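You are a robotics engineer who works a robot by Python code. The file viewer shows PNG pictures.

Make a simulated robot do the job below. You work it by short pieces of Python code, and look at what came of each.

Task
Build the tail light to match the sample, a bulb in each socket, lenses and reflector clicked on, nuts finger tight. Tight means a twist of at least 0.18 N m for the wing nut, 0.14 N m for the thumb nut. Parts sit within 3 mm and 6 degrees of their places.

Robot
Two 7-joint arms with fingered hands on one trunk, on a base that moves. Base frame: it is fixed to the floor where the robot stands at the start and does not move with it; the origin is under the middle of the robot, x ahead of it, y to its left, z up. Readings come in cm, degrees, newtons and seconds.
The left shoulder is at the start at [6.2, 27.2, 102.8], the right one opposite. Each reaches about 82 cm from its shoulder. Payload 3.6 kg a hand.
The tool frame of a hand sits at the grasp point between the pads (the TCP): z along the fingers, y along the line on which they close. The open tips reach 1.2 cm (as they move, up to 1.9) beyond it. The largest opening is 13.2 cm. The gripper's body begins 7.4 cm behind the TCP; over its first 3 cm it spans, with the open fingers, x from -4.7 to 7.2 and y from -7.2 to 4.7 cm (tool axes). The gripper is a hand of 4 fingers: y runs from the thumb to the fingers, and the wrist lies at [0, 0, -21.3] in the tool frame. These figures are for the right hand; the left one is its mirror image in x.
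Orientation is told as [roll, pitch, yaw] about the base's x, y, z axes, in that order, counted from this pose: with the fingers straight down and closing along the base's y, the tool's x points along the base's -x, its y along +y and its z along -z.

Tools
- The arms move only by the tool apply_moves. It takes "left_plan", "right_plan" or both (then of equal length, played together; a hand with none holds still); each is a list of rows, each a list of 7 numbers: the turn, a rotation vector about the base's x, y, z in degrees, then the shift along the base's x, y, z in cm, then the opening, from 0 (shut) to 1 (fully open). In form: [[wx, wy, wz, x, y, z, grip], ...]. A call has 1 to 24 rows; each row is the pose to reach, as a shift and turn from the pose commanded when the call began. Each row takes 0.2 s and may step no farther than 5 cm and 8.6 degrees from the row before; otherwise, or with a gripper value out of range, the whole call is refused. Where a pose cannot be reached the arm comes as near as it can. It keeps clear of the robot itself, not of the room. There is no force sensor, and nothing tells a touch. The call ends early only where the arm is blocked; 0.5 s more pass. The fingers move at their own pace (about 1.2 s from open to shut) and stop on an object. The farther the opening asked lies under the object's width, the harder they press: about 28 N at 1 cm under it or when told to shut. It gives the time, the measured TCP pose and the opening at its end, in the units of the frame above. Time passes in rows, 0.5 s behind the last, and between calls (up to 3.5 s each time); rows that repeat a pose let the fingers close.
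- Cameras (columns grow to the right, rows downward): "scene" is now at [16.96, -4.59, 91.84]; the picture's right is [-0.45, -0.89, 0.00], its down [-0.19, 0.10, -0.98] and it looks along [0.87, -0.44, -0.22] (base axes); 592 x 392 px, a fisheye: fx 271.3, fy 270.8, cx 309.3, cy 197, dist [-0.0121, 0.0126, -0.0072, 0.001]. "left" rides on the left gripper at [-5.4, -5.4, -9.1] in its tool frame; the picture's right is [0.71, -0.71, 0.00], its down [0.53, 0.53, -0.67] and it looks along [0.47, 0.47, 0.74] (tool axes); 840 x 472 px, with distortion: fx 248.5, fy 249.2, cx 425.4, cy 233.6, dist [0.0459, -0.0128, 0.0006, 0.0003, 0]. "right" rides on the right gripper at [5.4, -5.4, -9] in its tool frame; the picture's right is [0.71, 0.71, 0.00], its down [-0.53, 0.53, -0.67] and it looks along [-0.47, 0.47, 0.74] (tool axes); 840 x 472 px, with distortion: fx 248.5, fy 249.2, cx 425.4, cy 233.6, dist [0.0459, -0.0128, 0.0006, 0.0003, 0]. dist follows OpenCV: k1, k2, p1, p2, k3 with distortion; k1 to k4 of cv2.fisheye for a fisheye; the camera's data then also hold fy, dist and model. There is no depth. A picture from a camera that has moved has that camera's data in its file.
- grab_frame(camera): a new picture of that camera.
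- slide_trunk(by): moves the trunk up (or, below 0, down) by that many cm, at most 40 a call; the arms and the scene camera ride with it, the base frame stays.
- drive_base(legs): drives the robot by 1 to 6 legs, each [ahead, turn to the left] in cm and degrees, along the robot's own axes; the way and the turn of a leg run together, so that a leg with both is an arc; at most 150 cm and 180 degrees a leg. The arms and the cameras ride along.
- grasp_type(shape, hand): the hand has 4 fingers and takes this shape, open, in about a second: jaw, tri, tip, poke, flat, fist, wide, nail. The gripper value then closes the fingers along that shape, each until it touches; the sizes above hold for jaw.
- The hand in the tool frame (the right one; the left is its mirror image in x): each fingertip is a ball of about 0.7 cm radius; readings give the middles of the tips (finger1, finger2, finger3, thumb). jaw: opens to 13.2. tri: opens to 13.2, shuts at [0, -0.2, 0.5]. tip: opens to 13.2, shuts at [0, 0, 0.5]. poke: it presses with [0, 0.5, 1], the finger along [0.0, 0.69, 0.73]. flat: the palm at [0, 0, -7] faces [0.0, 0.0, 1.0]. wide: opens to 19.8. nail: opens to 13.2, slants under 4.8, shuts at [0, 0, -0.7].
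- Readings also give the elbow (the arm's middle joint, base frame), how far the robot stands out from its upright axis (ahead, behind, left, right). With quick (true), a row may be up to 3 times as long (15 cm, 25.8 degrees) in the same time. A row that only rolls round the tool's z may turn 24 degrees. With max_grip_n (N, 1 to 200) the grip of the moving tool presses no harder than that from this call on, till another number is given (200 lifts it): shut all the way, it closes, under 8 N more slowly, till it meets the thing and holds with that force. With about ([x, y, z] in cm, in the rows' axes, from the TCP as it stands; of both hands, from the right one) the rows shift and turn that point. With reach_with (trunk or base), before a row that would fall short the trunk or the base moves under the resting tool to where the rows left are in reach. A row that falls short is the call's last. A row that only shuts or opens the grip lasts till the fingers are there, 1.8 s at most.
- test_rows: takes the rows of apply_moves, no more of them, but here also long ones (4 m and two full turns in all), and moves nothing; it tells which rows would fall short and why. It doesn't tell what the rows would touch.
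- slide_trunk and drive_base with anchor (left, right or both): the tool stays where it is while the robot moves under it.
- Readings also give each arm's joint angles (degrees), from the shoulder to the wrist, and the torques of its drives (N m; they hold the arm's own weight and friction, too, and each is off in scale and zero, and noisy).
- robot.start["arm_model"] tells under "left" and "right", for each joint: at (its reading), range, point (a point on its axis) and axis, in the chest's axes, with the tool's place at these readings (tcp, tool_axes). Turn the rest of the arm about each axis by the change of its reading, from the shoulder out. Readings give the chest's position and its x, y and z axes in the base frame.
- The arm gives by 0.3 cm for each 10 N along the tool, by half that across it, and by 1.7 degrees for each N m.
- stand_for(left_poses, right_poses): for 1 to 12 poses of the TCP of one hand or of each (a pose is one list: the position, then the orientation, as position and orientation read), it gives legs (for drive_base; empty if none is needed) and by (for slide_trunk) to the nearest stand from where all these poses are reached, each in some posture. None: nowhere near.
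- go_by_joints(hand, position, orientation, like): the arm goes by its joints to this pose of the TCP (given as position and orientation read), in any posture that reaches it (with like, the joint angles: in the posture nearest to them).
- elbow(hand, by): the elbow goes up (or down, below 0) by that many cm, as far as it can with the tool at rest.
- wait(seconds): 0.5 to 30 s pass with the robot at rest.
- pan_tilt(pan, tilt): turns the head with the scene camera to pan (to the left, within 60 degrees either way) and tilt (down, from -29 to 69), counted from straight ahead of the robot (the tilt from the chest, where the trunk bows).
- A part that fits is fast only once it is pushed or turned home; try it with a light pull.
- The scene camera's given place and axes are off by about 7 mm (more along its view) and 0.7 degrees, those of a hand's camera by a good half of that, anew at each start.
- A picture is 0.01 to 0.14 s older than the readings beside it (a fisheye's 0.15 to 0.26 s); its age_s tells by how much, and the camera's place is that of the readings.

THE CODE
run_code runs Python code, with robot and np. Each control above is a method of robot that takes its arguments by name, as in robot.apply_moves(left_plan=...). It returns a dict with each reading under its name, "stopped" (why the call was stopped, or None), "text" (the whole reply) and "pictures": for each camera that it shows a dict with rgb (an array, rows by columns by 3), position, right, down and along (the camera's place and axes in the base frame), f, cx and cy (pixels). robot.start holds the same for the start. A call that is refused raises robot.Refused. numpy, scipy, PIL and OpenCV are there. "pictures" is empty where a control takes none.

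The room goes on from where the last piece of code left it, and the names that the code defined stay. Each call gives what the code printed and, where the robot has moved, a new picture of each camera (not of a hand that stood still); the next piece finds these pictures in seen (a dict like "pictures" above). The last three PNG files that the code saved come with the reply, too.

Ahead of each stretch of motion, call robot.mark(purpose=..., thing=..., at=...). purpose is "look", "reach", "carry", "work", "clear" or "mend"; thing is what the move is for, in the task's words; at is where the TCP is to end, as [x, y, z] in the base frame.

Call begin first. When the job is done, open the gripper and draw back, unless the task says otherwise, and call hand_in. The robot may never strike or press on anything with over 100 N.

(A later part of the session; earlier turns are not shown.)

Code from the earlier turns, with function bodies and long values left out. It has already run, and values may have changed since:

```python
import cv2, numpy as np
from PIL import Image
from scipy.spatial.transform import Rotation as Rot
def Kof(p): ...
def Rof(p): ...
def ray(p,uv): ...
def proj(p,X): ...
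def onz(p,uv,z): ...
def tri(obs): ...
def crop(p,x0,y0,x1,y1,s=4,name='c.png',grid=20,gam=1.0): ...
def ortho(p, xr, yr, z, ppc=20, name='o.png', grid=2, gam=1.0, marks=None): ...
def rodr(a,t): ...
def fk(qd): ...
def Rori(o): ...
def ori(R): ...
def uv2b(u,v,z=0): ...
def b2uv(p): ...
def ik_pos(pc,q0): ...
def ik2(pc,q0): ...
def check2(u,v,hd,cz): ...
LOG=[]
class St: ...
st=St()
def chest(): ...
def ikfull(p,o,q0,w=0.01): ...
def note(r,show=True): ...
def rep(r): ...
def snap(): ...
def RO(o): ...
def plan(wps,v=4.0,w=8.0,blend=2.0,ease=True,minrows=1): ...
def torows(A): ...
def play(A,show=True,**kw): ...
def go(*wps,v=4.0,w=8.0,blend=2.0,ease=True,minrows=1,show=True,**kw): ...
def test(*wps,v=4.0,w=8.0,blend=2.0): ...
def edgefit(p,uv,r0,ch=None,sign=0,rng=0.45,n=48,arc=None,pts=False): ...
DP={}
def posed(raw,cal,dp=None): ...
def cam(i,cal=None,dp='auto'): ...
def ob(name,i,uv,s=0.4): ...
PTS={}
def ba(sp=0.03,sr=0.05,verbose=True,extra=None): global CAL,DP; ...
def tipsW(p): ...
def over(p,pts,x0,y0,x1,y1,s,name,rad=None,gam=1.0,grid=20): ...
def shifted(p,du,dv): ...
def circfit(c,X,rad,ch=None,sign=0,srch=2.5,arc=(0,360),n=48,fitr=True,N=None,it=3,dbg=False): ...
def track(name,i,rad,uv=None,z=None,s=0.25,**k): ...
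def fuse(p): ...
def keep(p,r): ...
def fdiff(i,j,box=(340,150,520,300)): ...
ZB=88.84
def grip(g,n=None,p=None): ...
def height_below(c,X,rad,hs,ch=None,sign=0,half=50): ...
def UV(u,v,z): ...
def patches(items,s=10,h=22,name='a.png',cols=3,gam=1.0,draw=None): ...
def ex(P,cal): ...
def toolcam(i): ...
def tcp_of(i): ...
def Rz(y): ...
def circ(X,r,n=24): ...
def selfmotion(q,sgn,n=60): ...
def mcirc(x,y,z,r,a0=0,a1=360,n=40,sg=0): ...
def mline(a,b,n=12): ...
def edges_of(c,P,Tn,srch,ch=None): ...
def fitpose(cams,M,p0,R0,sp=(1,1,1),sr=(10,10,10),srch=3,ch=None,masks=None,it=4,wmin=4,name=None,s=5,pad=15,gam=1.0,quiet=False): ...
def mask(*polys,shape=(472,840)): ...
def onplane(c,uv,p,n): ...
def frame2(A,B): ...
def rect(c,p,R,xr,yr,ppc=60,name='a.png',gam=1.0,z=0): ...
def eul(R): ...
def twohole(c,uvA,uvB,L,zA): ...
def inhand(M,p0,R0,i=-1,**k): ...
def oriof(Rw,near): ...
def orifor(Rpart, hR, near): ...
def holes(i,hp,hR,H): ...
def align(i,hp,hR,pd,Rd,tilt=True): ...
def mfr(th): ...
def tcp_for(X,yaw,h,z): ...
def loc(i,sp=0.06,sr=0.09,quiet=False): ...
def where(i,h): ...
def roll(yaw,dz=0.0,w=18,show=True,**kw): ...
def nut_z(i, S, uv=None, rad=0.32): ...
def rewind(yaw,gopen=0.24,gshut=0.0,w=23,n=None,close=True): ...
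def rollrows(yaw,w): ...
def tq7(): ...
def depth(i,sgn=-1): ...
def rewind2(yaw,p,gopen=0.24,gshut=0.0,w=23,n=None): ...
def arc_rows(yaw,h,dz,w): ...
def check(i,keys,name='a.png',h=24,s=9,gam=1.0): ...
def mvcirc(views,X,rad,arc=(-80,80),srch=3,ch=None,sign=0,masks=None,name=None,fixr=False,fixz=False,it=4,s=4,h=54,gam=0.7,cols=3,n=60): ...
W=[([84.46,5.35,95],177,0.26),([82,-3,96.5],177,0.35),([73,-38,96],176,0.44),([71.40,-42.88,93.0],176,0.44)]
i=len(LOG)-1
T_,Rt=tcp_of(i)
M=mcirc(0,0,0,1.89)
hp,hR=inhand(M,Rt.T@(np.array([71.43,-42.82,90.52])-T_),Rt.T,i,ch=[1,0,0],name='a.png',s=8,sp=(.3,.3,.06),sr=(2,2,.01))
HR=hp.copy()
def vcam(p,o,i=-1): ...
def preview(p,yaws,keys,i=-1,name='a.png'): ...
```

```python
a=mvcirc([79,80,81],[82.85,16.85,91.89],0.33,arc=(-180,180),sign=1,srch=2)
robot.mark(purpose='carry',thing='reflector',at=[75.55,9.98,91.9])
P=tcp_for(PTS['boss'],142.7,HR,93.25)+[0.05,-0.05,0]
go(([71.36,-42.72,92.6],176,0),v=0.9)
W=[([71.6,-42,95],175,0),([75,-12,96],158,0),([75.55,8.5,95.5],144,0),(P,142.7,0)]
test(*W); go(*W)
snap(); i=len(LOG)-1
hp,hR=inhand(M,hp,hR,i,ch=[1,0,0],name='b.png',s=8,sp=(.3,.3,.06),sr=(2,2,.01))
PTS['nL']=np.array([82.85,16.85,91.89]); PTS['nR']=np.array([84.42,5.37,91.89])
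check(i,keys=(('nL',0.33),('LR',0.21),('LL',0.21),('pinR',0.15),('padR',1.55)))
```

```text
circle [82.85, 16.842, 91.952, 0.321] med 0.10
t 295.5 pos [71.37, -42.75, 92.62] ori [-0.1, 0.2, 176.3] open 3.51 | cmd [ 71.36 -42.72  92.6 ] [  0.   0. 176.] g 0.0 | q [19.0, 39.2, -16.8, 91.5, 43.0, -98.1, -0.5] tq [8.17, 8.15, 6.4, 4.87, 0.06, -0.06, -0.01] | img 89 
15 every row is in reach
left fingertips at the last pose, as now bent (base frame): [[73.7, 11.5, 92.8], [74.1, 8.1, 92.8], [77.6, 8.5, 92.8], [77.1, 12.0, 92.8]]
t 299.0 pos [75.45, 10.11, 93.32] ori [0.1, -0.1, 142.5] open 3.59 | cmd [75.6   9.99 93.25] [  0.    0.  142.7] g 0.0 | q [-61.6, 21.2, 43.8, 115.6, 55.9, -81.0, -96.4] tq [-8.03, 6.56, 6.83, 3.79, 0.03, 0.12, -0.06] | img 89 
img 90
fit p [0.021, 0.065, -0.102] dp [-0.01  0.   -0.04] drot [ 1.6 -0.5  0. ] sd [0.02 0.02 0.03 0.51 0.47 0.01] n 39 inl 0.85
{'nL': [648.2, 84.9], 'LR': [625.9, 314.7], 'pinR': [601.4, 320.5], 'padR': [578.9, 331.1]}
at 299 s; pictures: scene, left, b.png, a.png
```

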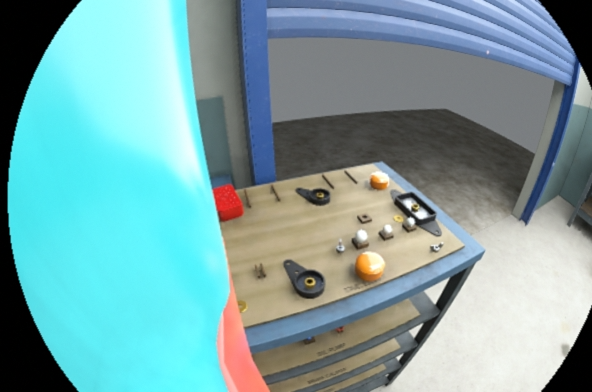

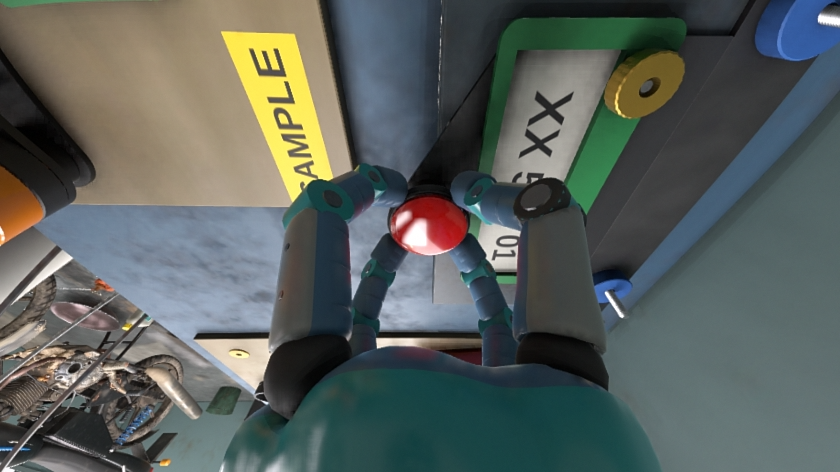

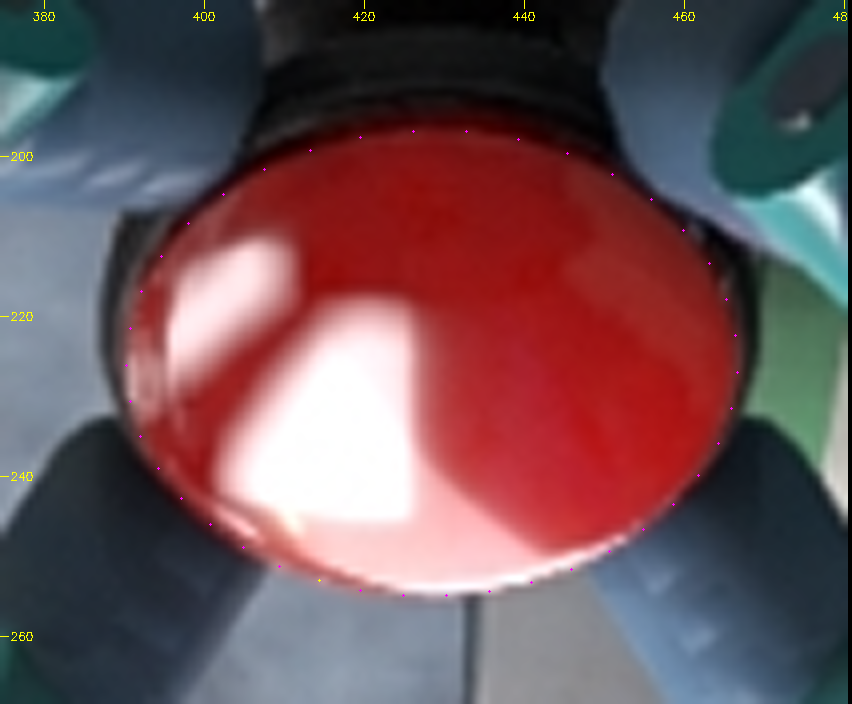

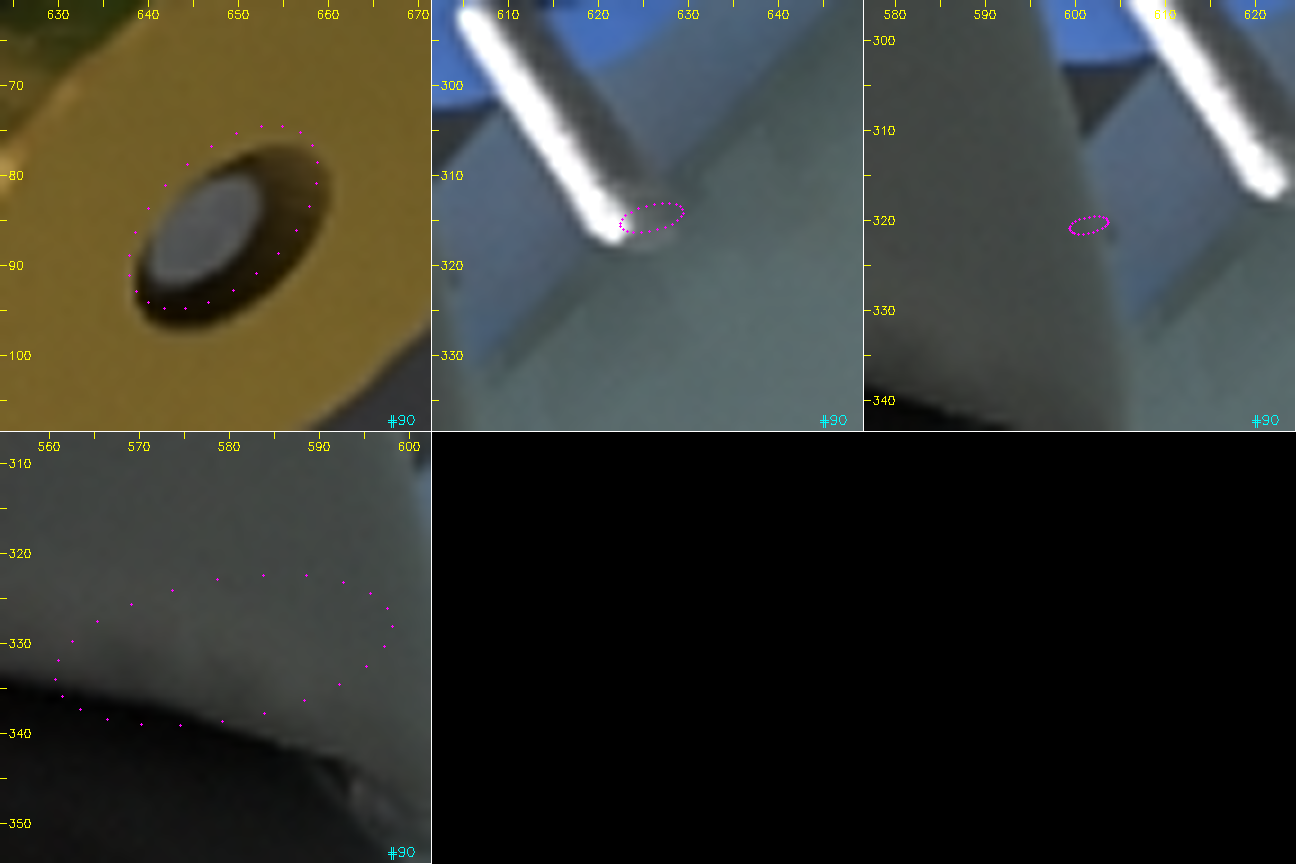

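```python
i=90
ob('SL',i,(646.3,86.0),0.3); ob('LR',i,(625.2,315.8),0.5); loc(i)
HR=np.array([0.025,0.063,-0.07])
B=where(i,HR+[0,0,1.6]); print(B,PTS['boss']-B)
a=mvcirc([9,52,61,79,80,81],PTS['boss'],0.47,arc=(-180,180),sign=1,srch=2.5)
print(onz(cam(i),(649.3,86.9),91.92))
```

```text
loc 90 [-0.02  0.04 -0.04  0.01 -0.01 -0.08] res [0.5 0.1] tcp [75.52 10.1  93.25]
[75.49 10.04 91.72] [ 0.04 -0.06 -0.52]
circle [75.534, 9.991, 91.172, 0.525] med 0.10
[[82.86 16.85 91.92]]
at 299 s; pictures: none, as the robot has not moved
```

```python
robot.mark(purpose='work',thing='reflector',at=[75.55,9.98,91.88])
go((st.p+[0.045,-0.055,-0.35],142.7,0),(st.p+[0.045,-0.055,-1.05],142.7,0),v=0.22,blend=0)
snap(); i=len(LOG)-1
hp,hR=inhand(M,hp,hR,i,ch=[1,0,0],sp=(.3,.3,.2),sr=(2,2,.01))
check(i,keys=(('SL',0.21),('LR',0.21)))
```

```text
t 300.7 pos [75.7, 9.93, 92.74] ori [-0.1, 0.3, 142.7] open 3.6 | cmd [75.65  9.94 92.2 ] [  0.    0.  142.7] g 0.0 | q [-53.7, 13.9, 50.7, 115.0, 49.7, -89.1, -103.5] tq [-5.89, 4.49, 3.4, 2.52, -0.08, 0.18, -0.01] | img 90 
img 91
fit p [-0.001, 0.048, -0.219] dp [-0.02 -0.02 -0.12] drot [0.2 0.4 0. ] sd [0.02 0.02 0.04 0.51 0.47 0.01] n 39 inl 0.97
{'SL': [655.6, 83.6], 'LR': [629.9, 320.6]}
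at 301 s; pictures: scene, left, a.png
```

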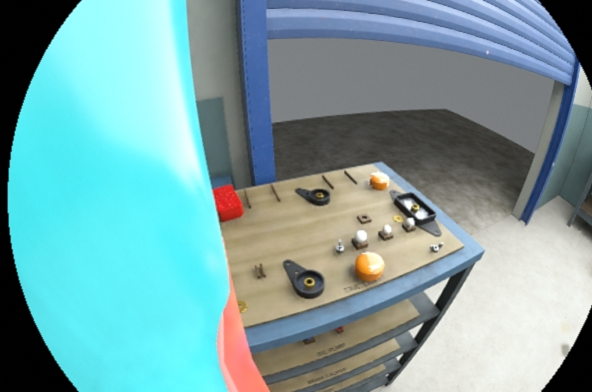

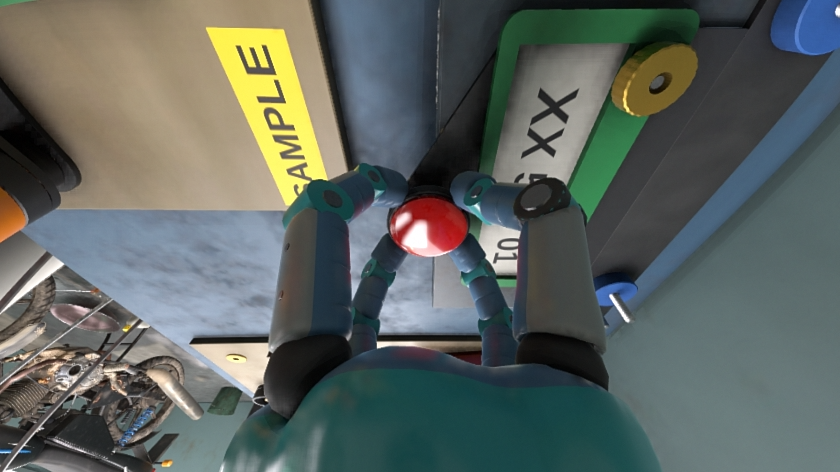

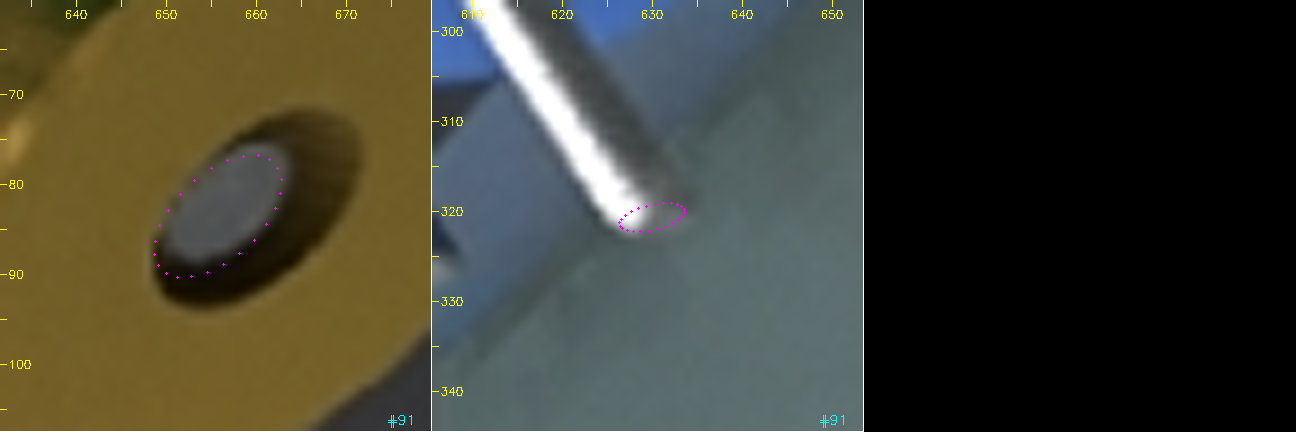

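```python
i=91
ob('SL',i,(656.7,82.0),0.3); ob('LR',i,(630.0,320.5),0.5); loc(i)
print(where(i,hp), where(i,hp+[0,0,0.77]), PTS['boss'])
# compare with fixed features in both pictures
import cv2
def relpose(i,j,zs,masks=None,quiet=False):
    pass
fdiff(90,91,box=(370,170,490,270))
crop(seen['scene'],345,205,385,235,20,'b.png',grid=5)
```

```text
loc 91 [ 0.01 -0.05 -0.01  0.02 -0.   -0.02] res [0.3 0.1] tcp [75.66  9.89 92.68]
[75.63  9.86 92.9 ] [75.63  9.85 92.13] [75.53  9.98 91.21]
at 301 s; pictures: d.png, b.png
```

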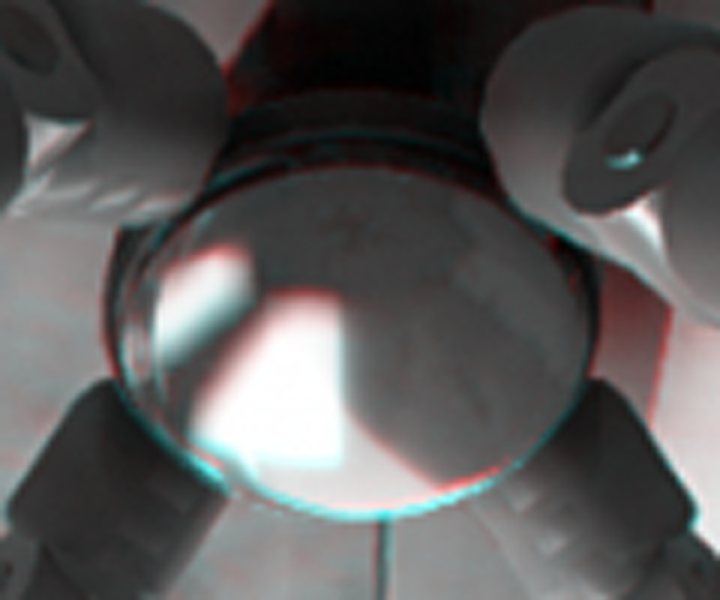

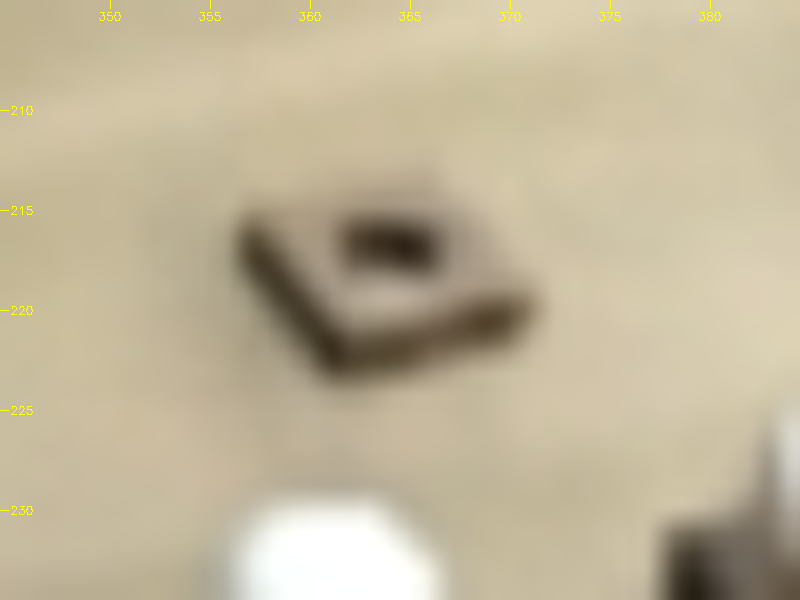

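```python
robot.mark(purpose='mend',thing='reflector',at=[75.55,9.98,92.8])
go((st.p+[0,0,0.58],142.7,0),(st.p+[-0.10,0.13,0.58],142.7,0),v=0.3,blend=0)
snap(); i=len(LOG)-1
hp,hR=inhand(M,hp,hR,i,ch=[1,0,0],sp=(.3,.3,.2),sr=(2,2,.01))
check(i,keys=(('SL',0.21),('LR',0.21)))
```

```text
t 302.0 pos [75.48, 10.09, 92.83] ori [0.0, -0.1, 142.6] open 3.54 | cmd [75.55 10.07 92.78] [  0.    0.  142.7] g 0.0 | q [-54.1, 13.9, 50.8, 115.3, 50.0, -89.4, -103.3] tq [-7.28, 6.53, 6.88, 4.45, -0.01, 0.03, -0.03] | img 91 
img 92
fit p [-0.014, 0.028, -0.147] dp [-0.01 -0.02  0.07] drot [ 0.5 -0.9 -0. ] sd [0.02 0.02 0.04 0.52 0.48 0.01] n 40 inl 0.85
{'SL': [654.0, 88.3], 'LR': [630.0, 321.3]}
at 302 s; pictures: scene, a.png
```

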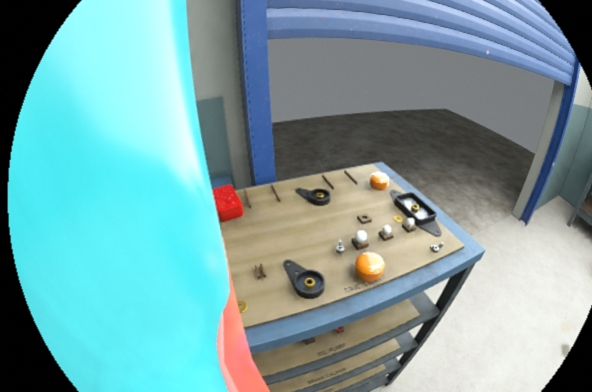

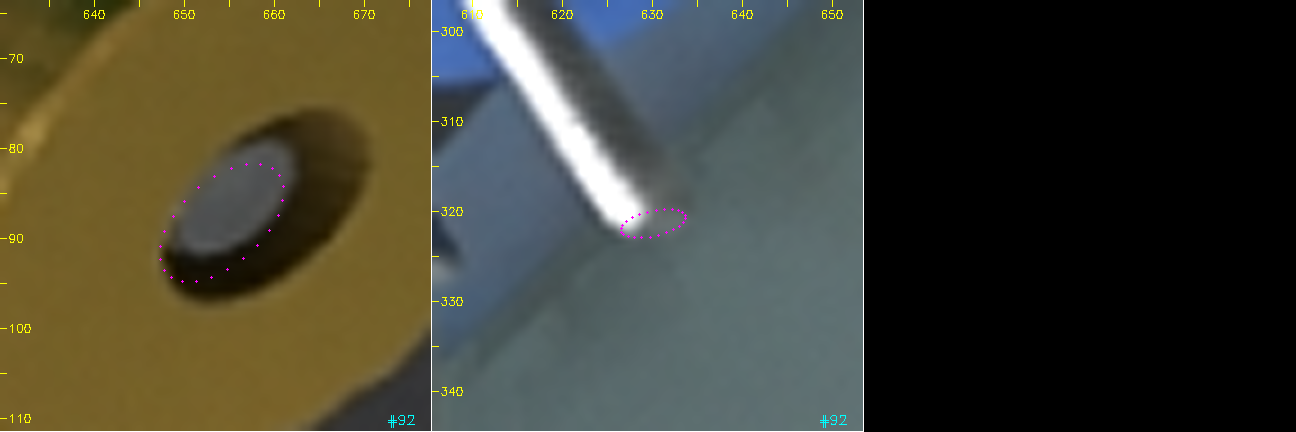

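```python
i=92
ob('SL',i,(655.6,85.5),0.3); ob('LR',i,(630.3,320.4),0.5); loc(i)
hp2,_=inhand(M,[0.01,0.05,-0.11],hR,i,ch=[1,0,0],sp=(.3,.3,.03),sr=(1,1,.01))
B=where(i,hp2+[0,0,1.68]); d=np.array([75.535,9.985,91.19])-B; print(B,d)
robot.mark(purpose='work',thing='reflector',at=[75.55,9.98,91.88])
go((st.p+[d[0],d[1],-0.02],142.7,0),(st.p+[d[0],d[1],-0.38],142.7,0),v=0.13,blend=0)
snap(); i=len(LOG)-1
hp,hR=inhand(M,hp,hR,i,ch=[1,0,0],sp=(.3,.3,.2),sr=(2,2,.01))
check(i,keys=(('SL',0.21),('LR',0.21)))
```

```text
loc 92 [ 0.   -0.08  0.01  0.05  0.01 -0.01] res [0.3 0.1] tcp [75.5  10.01 92.84]
fit p [0.001, 0.045, -0.118] dp [-0.01 -0.01 -0.01] drot [-0.2  0.2  0. ] sd [0.01 0.02 0.02 0.46 0.4  0.01] n 40 inl 0.85
[75.48  9.98 91.28] [ 0.06  0.01 -0.09]
t 303.5 pos [75.65, 10.14, 92.38] ori [0.0, -0.1, 142.6] open 3.55 | cmd [75.6  10.08 92.4 ] [  0.    0.  142.7] g 0.0 | q [-53.9, 13.9, 50.5, 114.7, 49.7, -88.9, -103.6] tq [-7.27, 5.81, 6.94, 4.61, -0.04, 0.02, -0.02] | img 92 
img 93
fit p [-0.016, 0.041, -0.134] dp [-0.    0.01  0.01] drot [ 0.1 -0.2 -0. ] sd [0.02 0.02 0.04 0.5  0.48 0.01] n 40 inl 0.80
{'SL': [658.5, 91.4], 'LR': [632.2, 327.2]}
at 303 s; pictures: scene, left, a.png
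```

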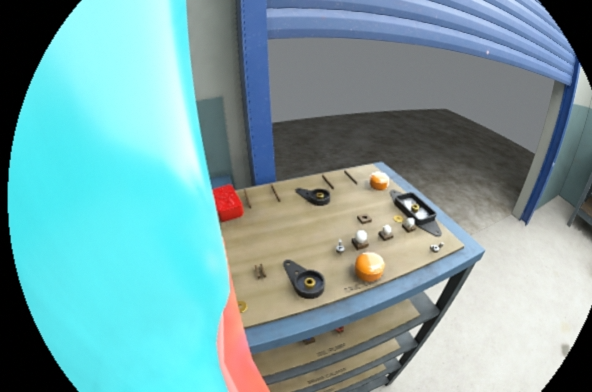

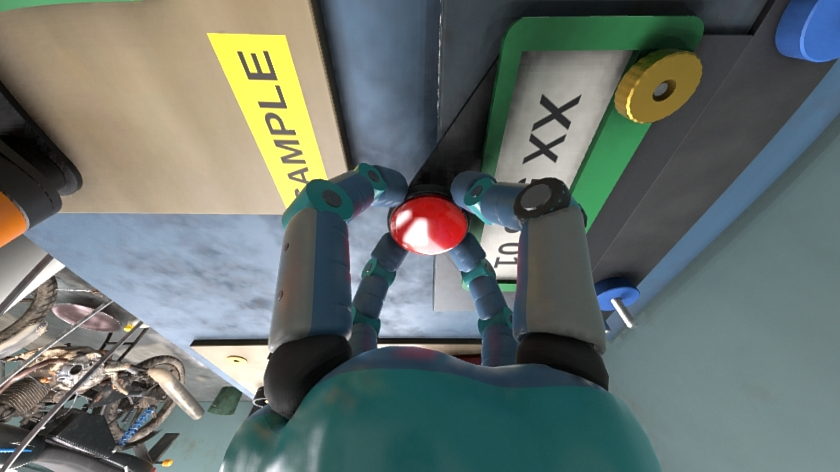

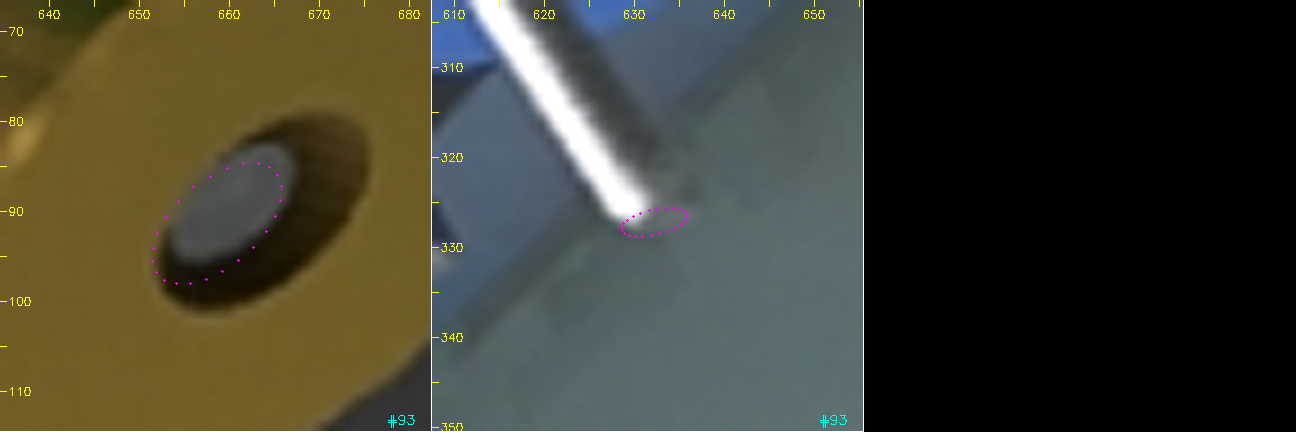

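```python
go((st.p+[0,0,-1.0],142.7,0),v=0.25,max_grip_n=25)
snap(); i=len(LOG)-1
hp,hR=inhand(M,hp,hR,i,ch=[1,0,0],sp=(.3,.3,.2),sr=(2,2,.01))
track('SL',i,0.21,sign=-1,srch=4); loc(i); print('lens edge',where(i,hp),'rim bottom',where(i,hp+[0,0,0.77]))
check(i,keys=(('SL',0.21),('LR',0.21)))
```

```text
t 305.0 pos [75.53, 10.18, 91.79] ori [0.0, 0.0, 142.6] open 3.64 | cmd [75.6  10.08 91.4 ] [  0.    0.  142.7] g 0.0 | q [-53.5, 13.7, 49.8, 113.7, 49.1, -87.9, -104.0] tq [-6.37, 4.64, 4.85, 3.0, -0.21, 0.26, -0.04] | img 93 
img 94
fit p [-0.045, 0.023, -0.276] dp [-0.03 -0.02 -0.14] drot [-0.3  0.4  0. ] sd [0.02 0.02 0.04 0.51 0.47 0.01] n 39 inl 0.90
SL 94 [675.26  93.07] [82.86 16.94 91.76] r 0.196 e 0.11
loc 94 [-0.01 -0.08  0.    0.03 -0.    0.02] res [0.] tcp [75.55 10.04 91.77]
lens edge [75.5  10.05 92.05] rim bottom [75.5  10.05 91.28]
{'SL': [675.3, 93.1], 'LR': [640.2, 335.4]}
at 305 s; pictures: scene, left, a.png
```

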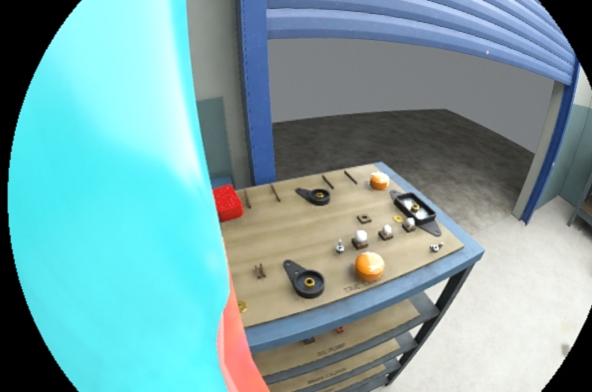

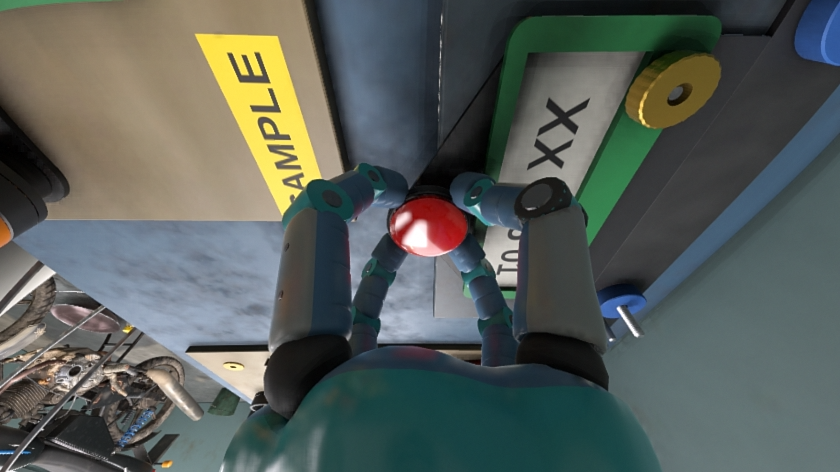

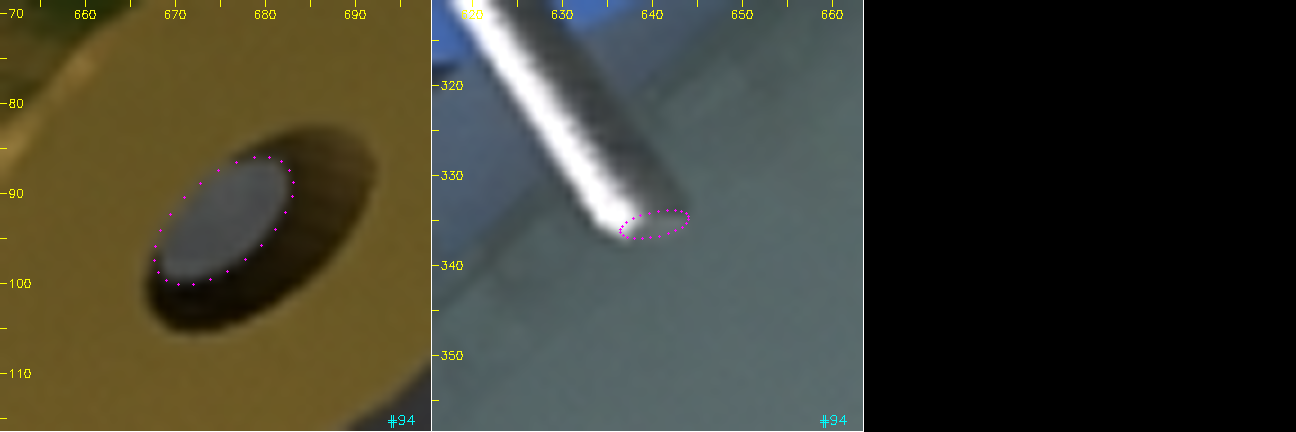

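```python
go(([75.58,10.05,92.10],142.7,0),v=0.25)
snap(); i=len(LOG)-1
hp,hR=inhand(M,hp+[0,0,0.15],hR,i,ch=[1,0,0],sp=(.3,.3,.2),sr=(2,2,.01))
track('SL',i,0.21,sign=-1,srch=4); loc(i); print('lens edge',where(i,hp),'rim bottom',where(i,hp+[0,0,0.77]))
check(i,keys=(('SL',0.21),('LR',0.21)))
```

```text
t 306.3 pos [75.59, 10.12, 91.9] ori [0.1, -0.1, 142.6] open 3.59 | cmd [75.58 10.05 92.1 ] [  0.    0.  142.7] g 0.0 | q [-53.7, 13.8, 49.8, 114.1, 49.4, -88.1, -103.7] tq [-7.29, 7.53, 8.69, 5.64, -0.08, 0.08, -0.04] | img 94 
img 95
fit p [-0.047, -0.001, -0.175] dp [-0.   -0.02 -0.05] drot [ 0.2 -0.1  0. ] sd [0.02 0.02 0.04 0.52 0.48 0.01] n 40 inl 0.82
SL 95 [673.35  92.58] [82.9  16.88 91.76] r 0.200 e 0.14
loc 95 [-0.03 -0.04 -0.02  0.01 -0.02  0.01] res [0.] tcp [75.55 10.03 91.89]
lens edge [75.51 10.06 92.06] rim bottom [75.51 10.06 91.29]
{'SL': [673.3, 92.6], 'LR': [639.0, 334.3]}
at 306 s; pictures: scene, a.png
```

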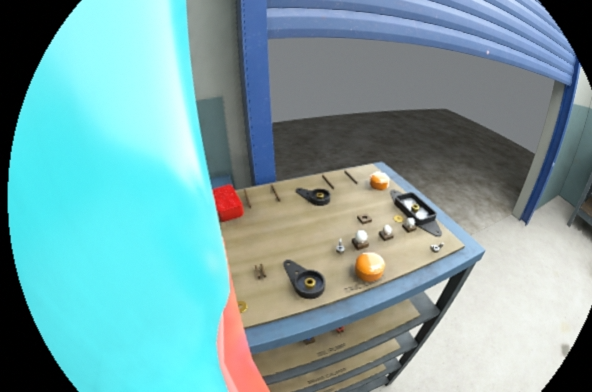

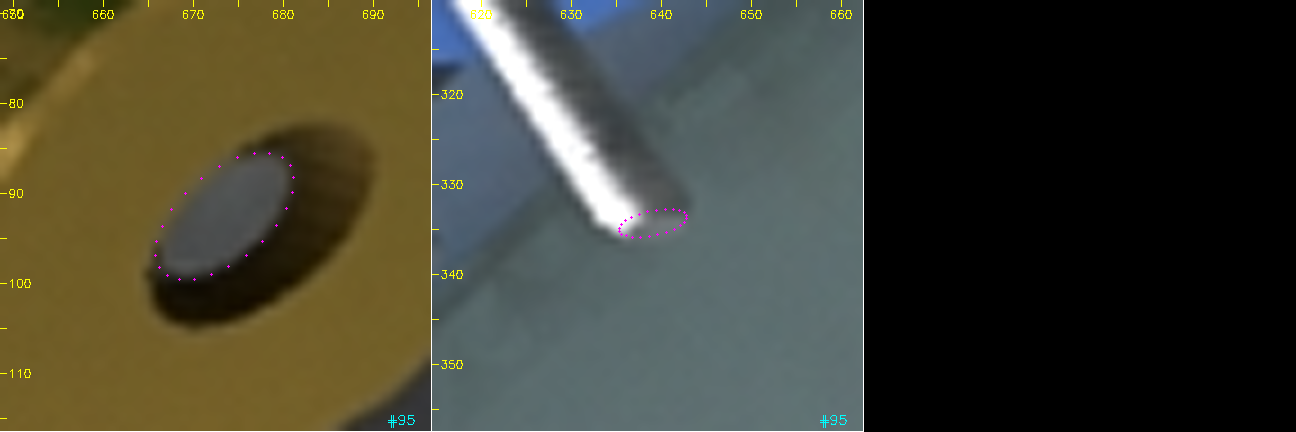

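```python
X,e=tri([(cam(61),(731,206)),(cam(69),(90,231)),(cam(74),(139,266))]); print(X,e)
for j in (52,61,69,74,82,83,84): print(j,j in DP,proj(cam(j),X)[0].round())
for k,uv in (('LL',(501.6,104.4)),('pinL',(442.0,28.8))): ob(k,74,uv,0.4)
track('boss',74,0.52,sign=1,srch=3); loc(74)
a=mvcirc([52,61,69,74],X,1.89,arc=(-88,88),ch=[1,-0.5,-0.5],sign=-1,srch=5,name='a.png',h=56,s=5,cols=2)
Xn,e=tri([(cam(69),(157.5,325.3)),(cam(74),(212,343)),(cam(82),(135,341))]); print(Xn,e)
b=mvcirc([69,74,82],Xn,1.07,arc=(-180,180),ch=[1,0,-1],sign=0,srch=2.5,name='b.png',h=26,s=8,cols=3)
```

```text
[66.34 24.9  91.14] [0.04, 0.05, 0.06]
52 True [733. 203.]
61 True [730. 206.]
69 True [ 89. 230.]
74 False [139. 267.]
82 False [ -4. 262.]
83 False [ -6. 262.]
84 False [ -7. 263.]
boss 74 [410.57 313.14] [75.66 10.11 91.21] r 0.507 e 0.10
loc 74 [-0.11 -0.08  0.03  0.01  0.01 -0.03] res [1.  0.5 0.2] tcp [82.74 16.66 92.17]
circle [66.567, 24.637, 91.266, 1.851] med 0.31
[59.56 17.94 91.48] [0.12, 0.12, 0.06]
circle [59.629, 17.989, 91.563, 1.104] med 0.29
at 306 s; pictures: a.png, b.png
```

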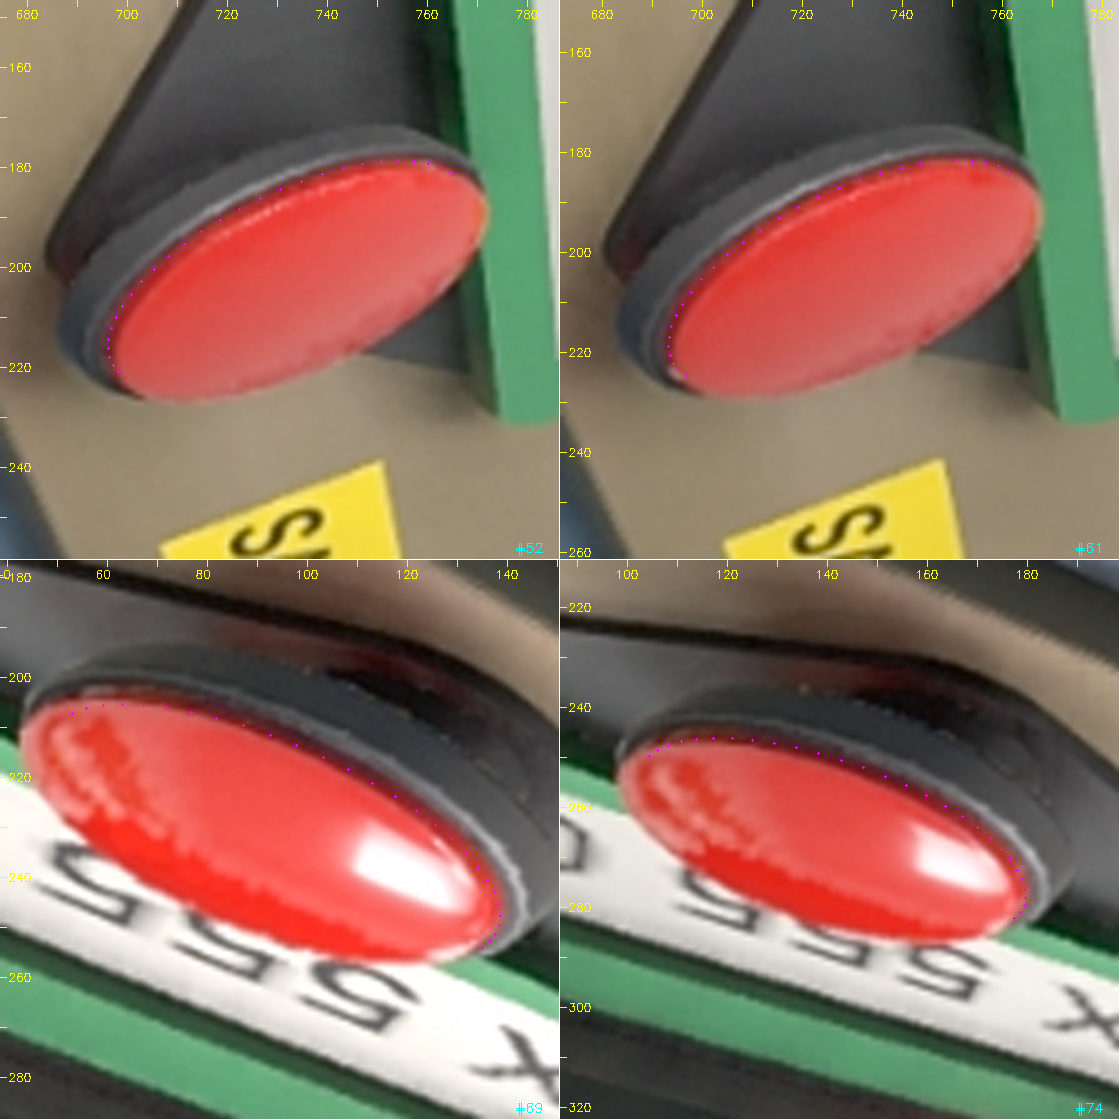

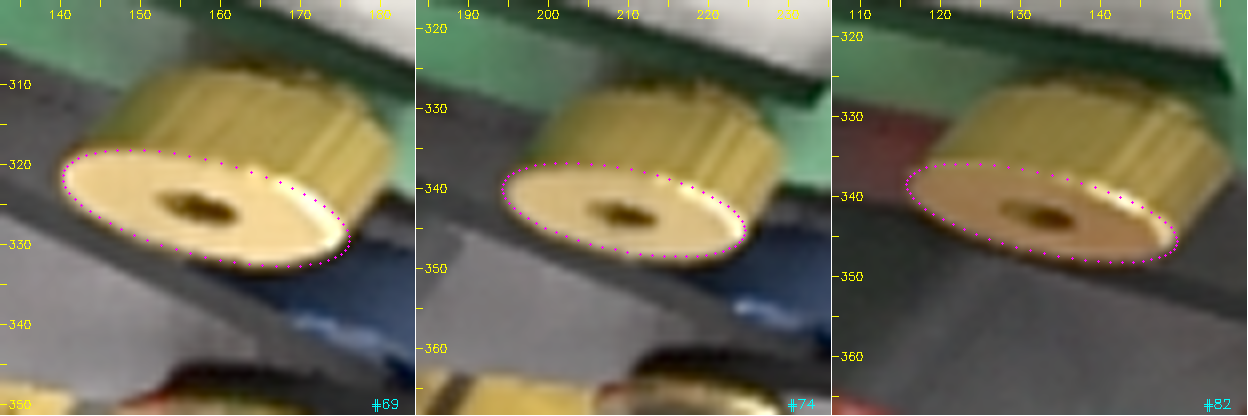

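```python
crop(LOG[0],290,140,440,250,6,'a.png',gam=0.6,grid=10)
crop(LOG[62],0,0,200,260,4,'b.png',gam=0.6)
crop(LOG[53],0,285,250,380,5,'c.png',gam=0.6,grid=10)
```

```text
at 306 s; pictures: a.png, b.png, c.png
```

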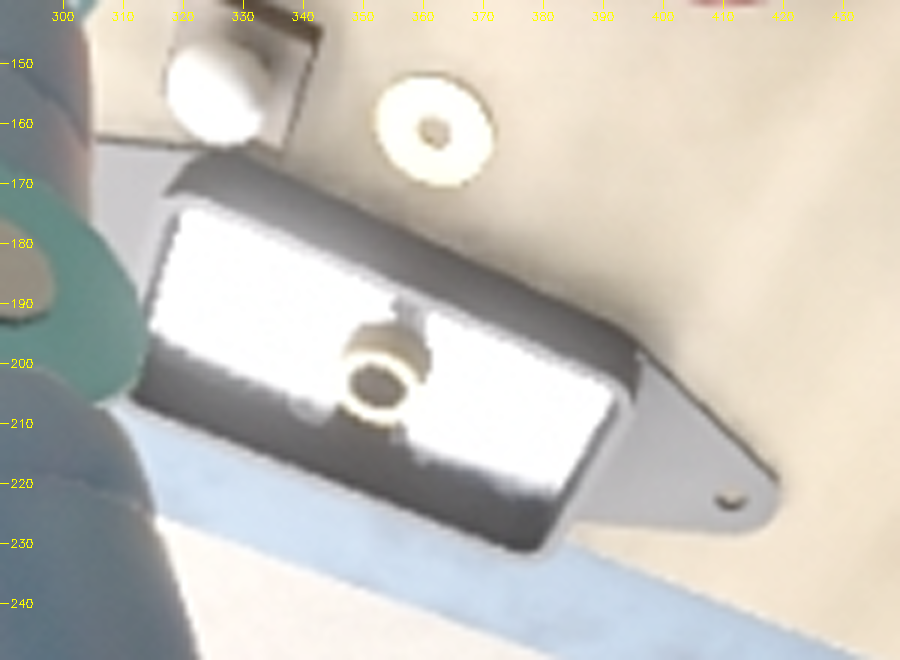

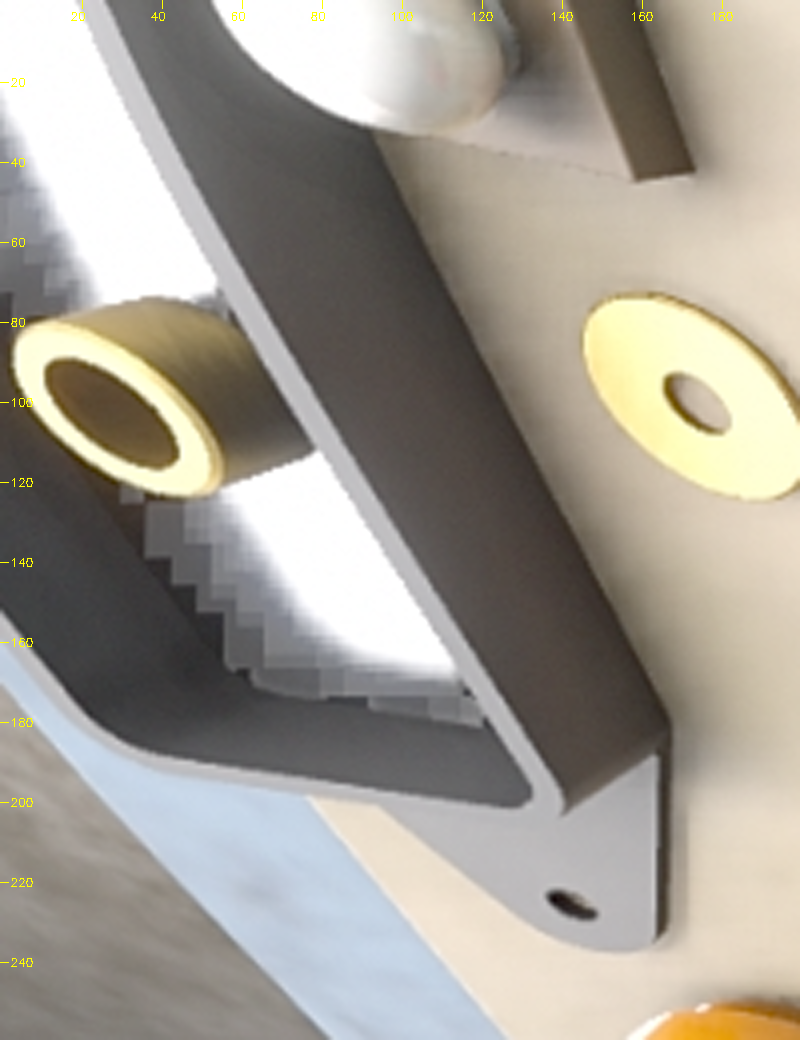

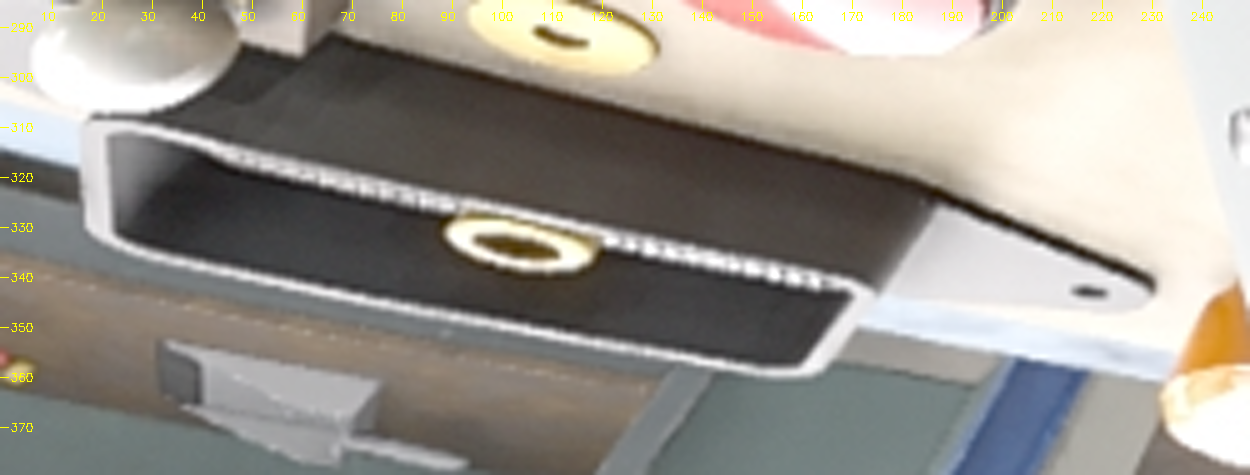

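```python
hN,e=tri([(cam(88),(221,239)),(cam(89),(195,268)),(cam(78),(284,256))]); print(hN,e)
hF,e=tri([(cam(88),(413,308)),(cam(89),(410,333)),(cam(62),(142.5,225.5)),(cam(0),(411.3,223)),(cam(53),(217.3,342.8))]); print(hF,e)
so,e=tri([(cam(62),(27.5,102.5)),(cam(0),(352.3,203.7)),(cam(53),(104,334))]); print(so,e)
hN=mvcirc([88,89,78],hN,0.33,arc=(-180,180),sign=0,srch=2,h=16,s=10,name='a.png'); hF=mvcirc([88,89,62,0,53,63],hF,0.33,arc=(-180,180),sign=0,srch=2)
so=mvcirc([62,0,53,56],so,0.55,arc=(-180,180),sign=1,srch=3,h=34,s=6,name='b.png',cols=4)
print(np.linalg.norm(hF[:2]-hN[:2]),np.linalg.norm(PTS['LL']-PTS['LR']),(hF+hN)/2)
ax=(hF-hN)[:2]; angH=np.degrees(np.arctan2(ax[1],ax[0])); print(angH)
RH=Rot.from_euler('z',angH,degrees=True).as_matrix(); pH=np.r_[(hF+hN)[:2]/2,ZB]
ims=[rect(cam(j),pH,RH,(-6,6),(-3.5,3.5),ppc=50,name=None,gam=0.6,z=zz) for zz in (1.9,2.1) for j in (0,62,53)]
Image.fromarray(np.vstack([np.hstack([ims[k],ims[k+3]]) for k in range(3)])).save('c.png')
```

```text
[ 63.18 -56.03  89.11] [0.05, 0.06, 0.03]
[ 79.21 -54.11  89.11] [0.18, 0.11, 0.1, 0.11, 0.1]
[ 71.22 -55.11  90.28] [0.05, 0.03, 0.04]
circle [63.191, -56.077, 89.137, 0.329] med 0.21
circle [79.025, -54.023, 89.176, 0.313] med 0.32
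circle [71.189, -54.996, 90.332, 0.566] med 0.31
15.967438645975554 15.95853034716793 [ 71.11 -55.05  89.16   0.32]
7.391694254924016
at 306 s; pictures: a.png, b.png, c.png
```

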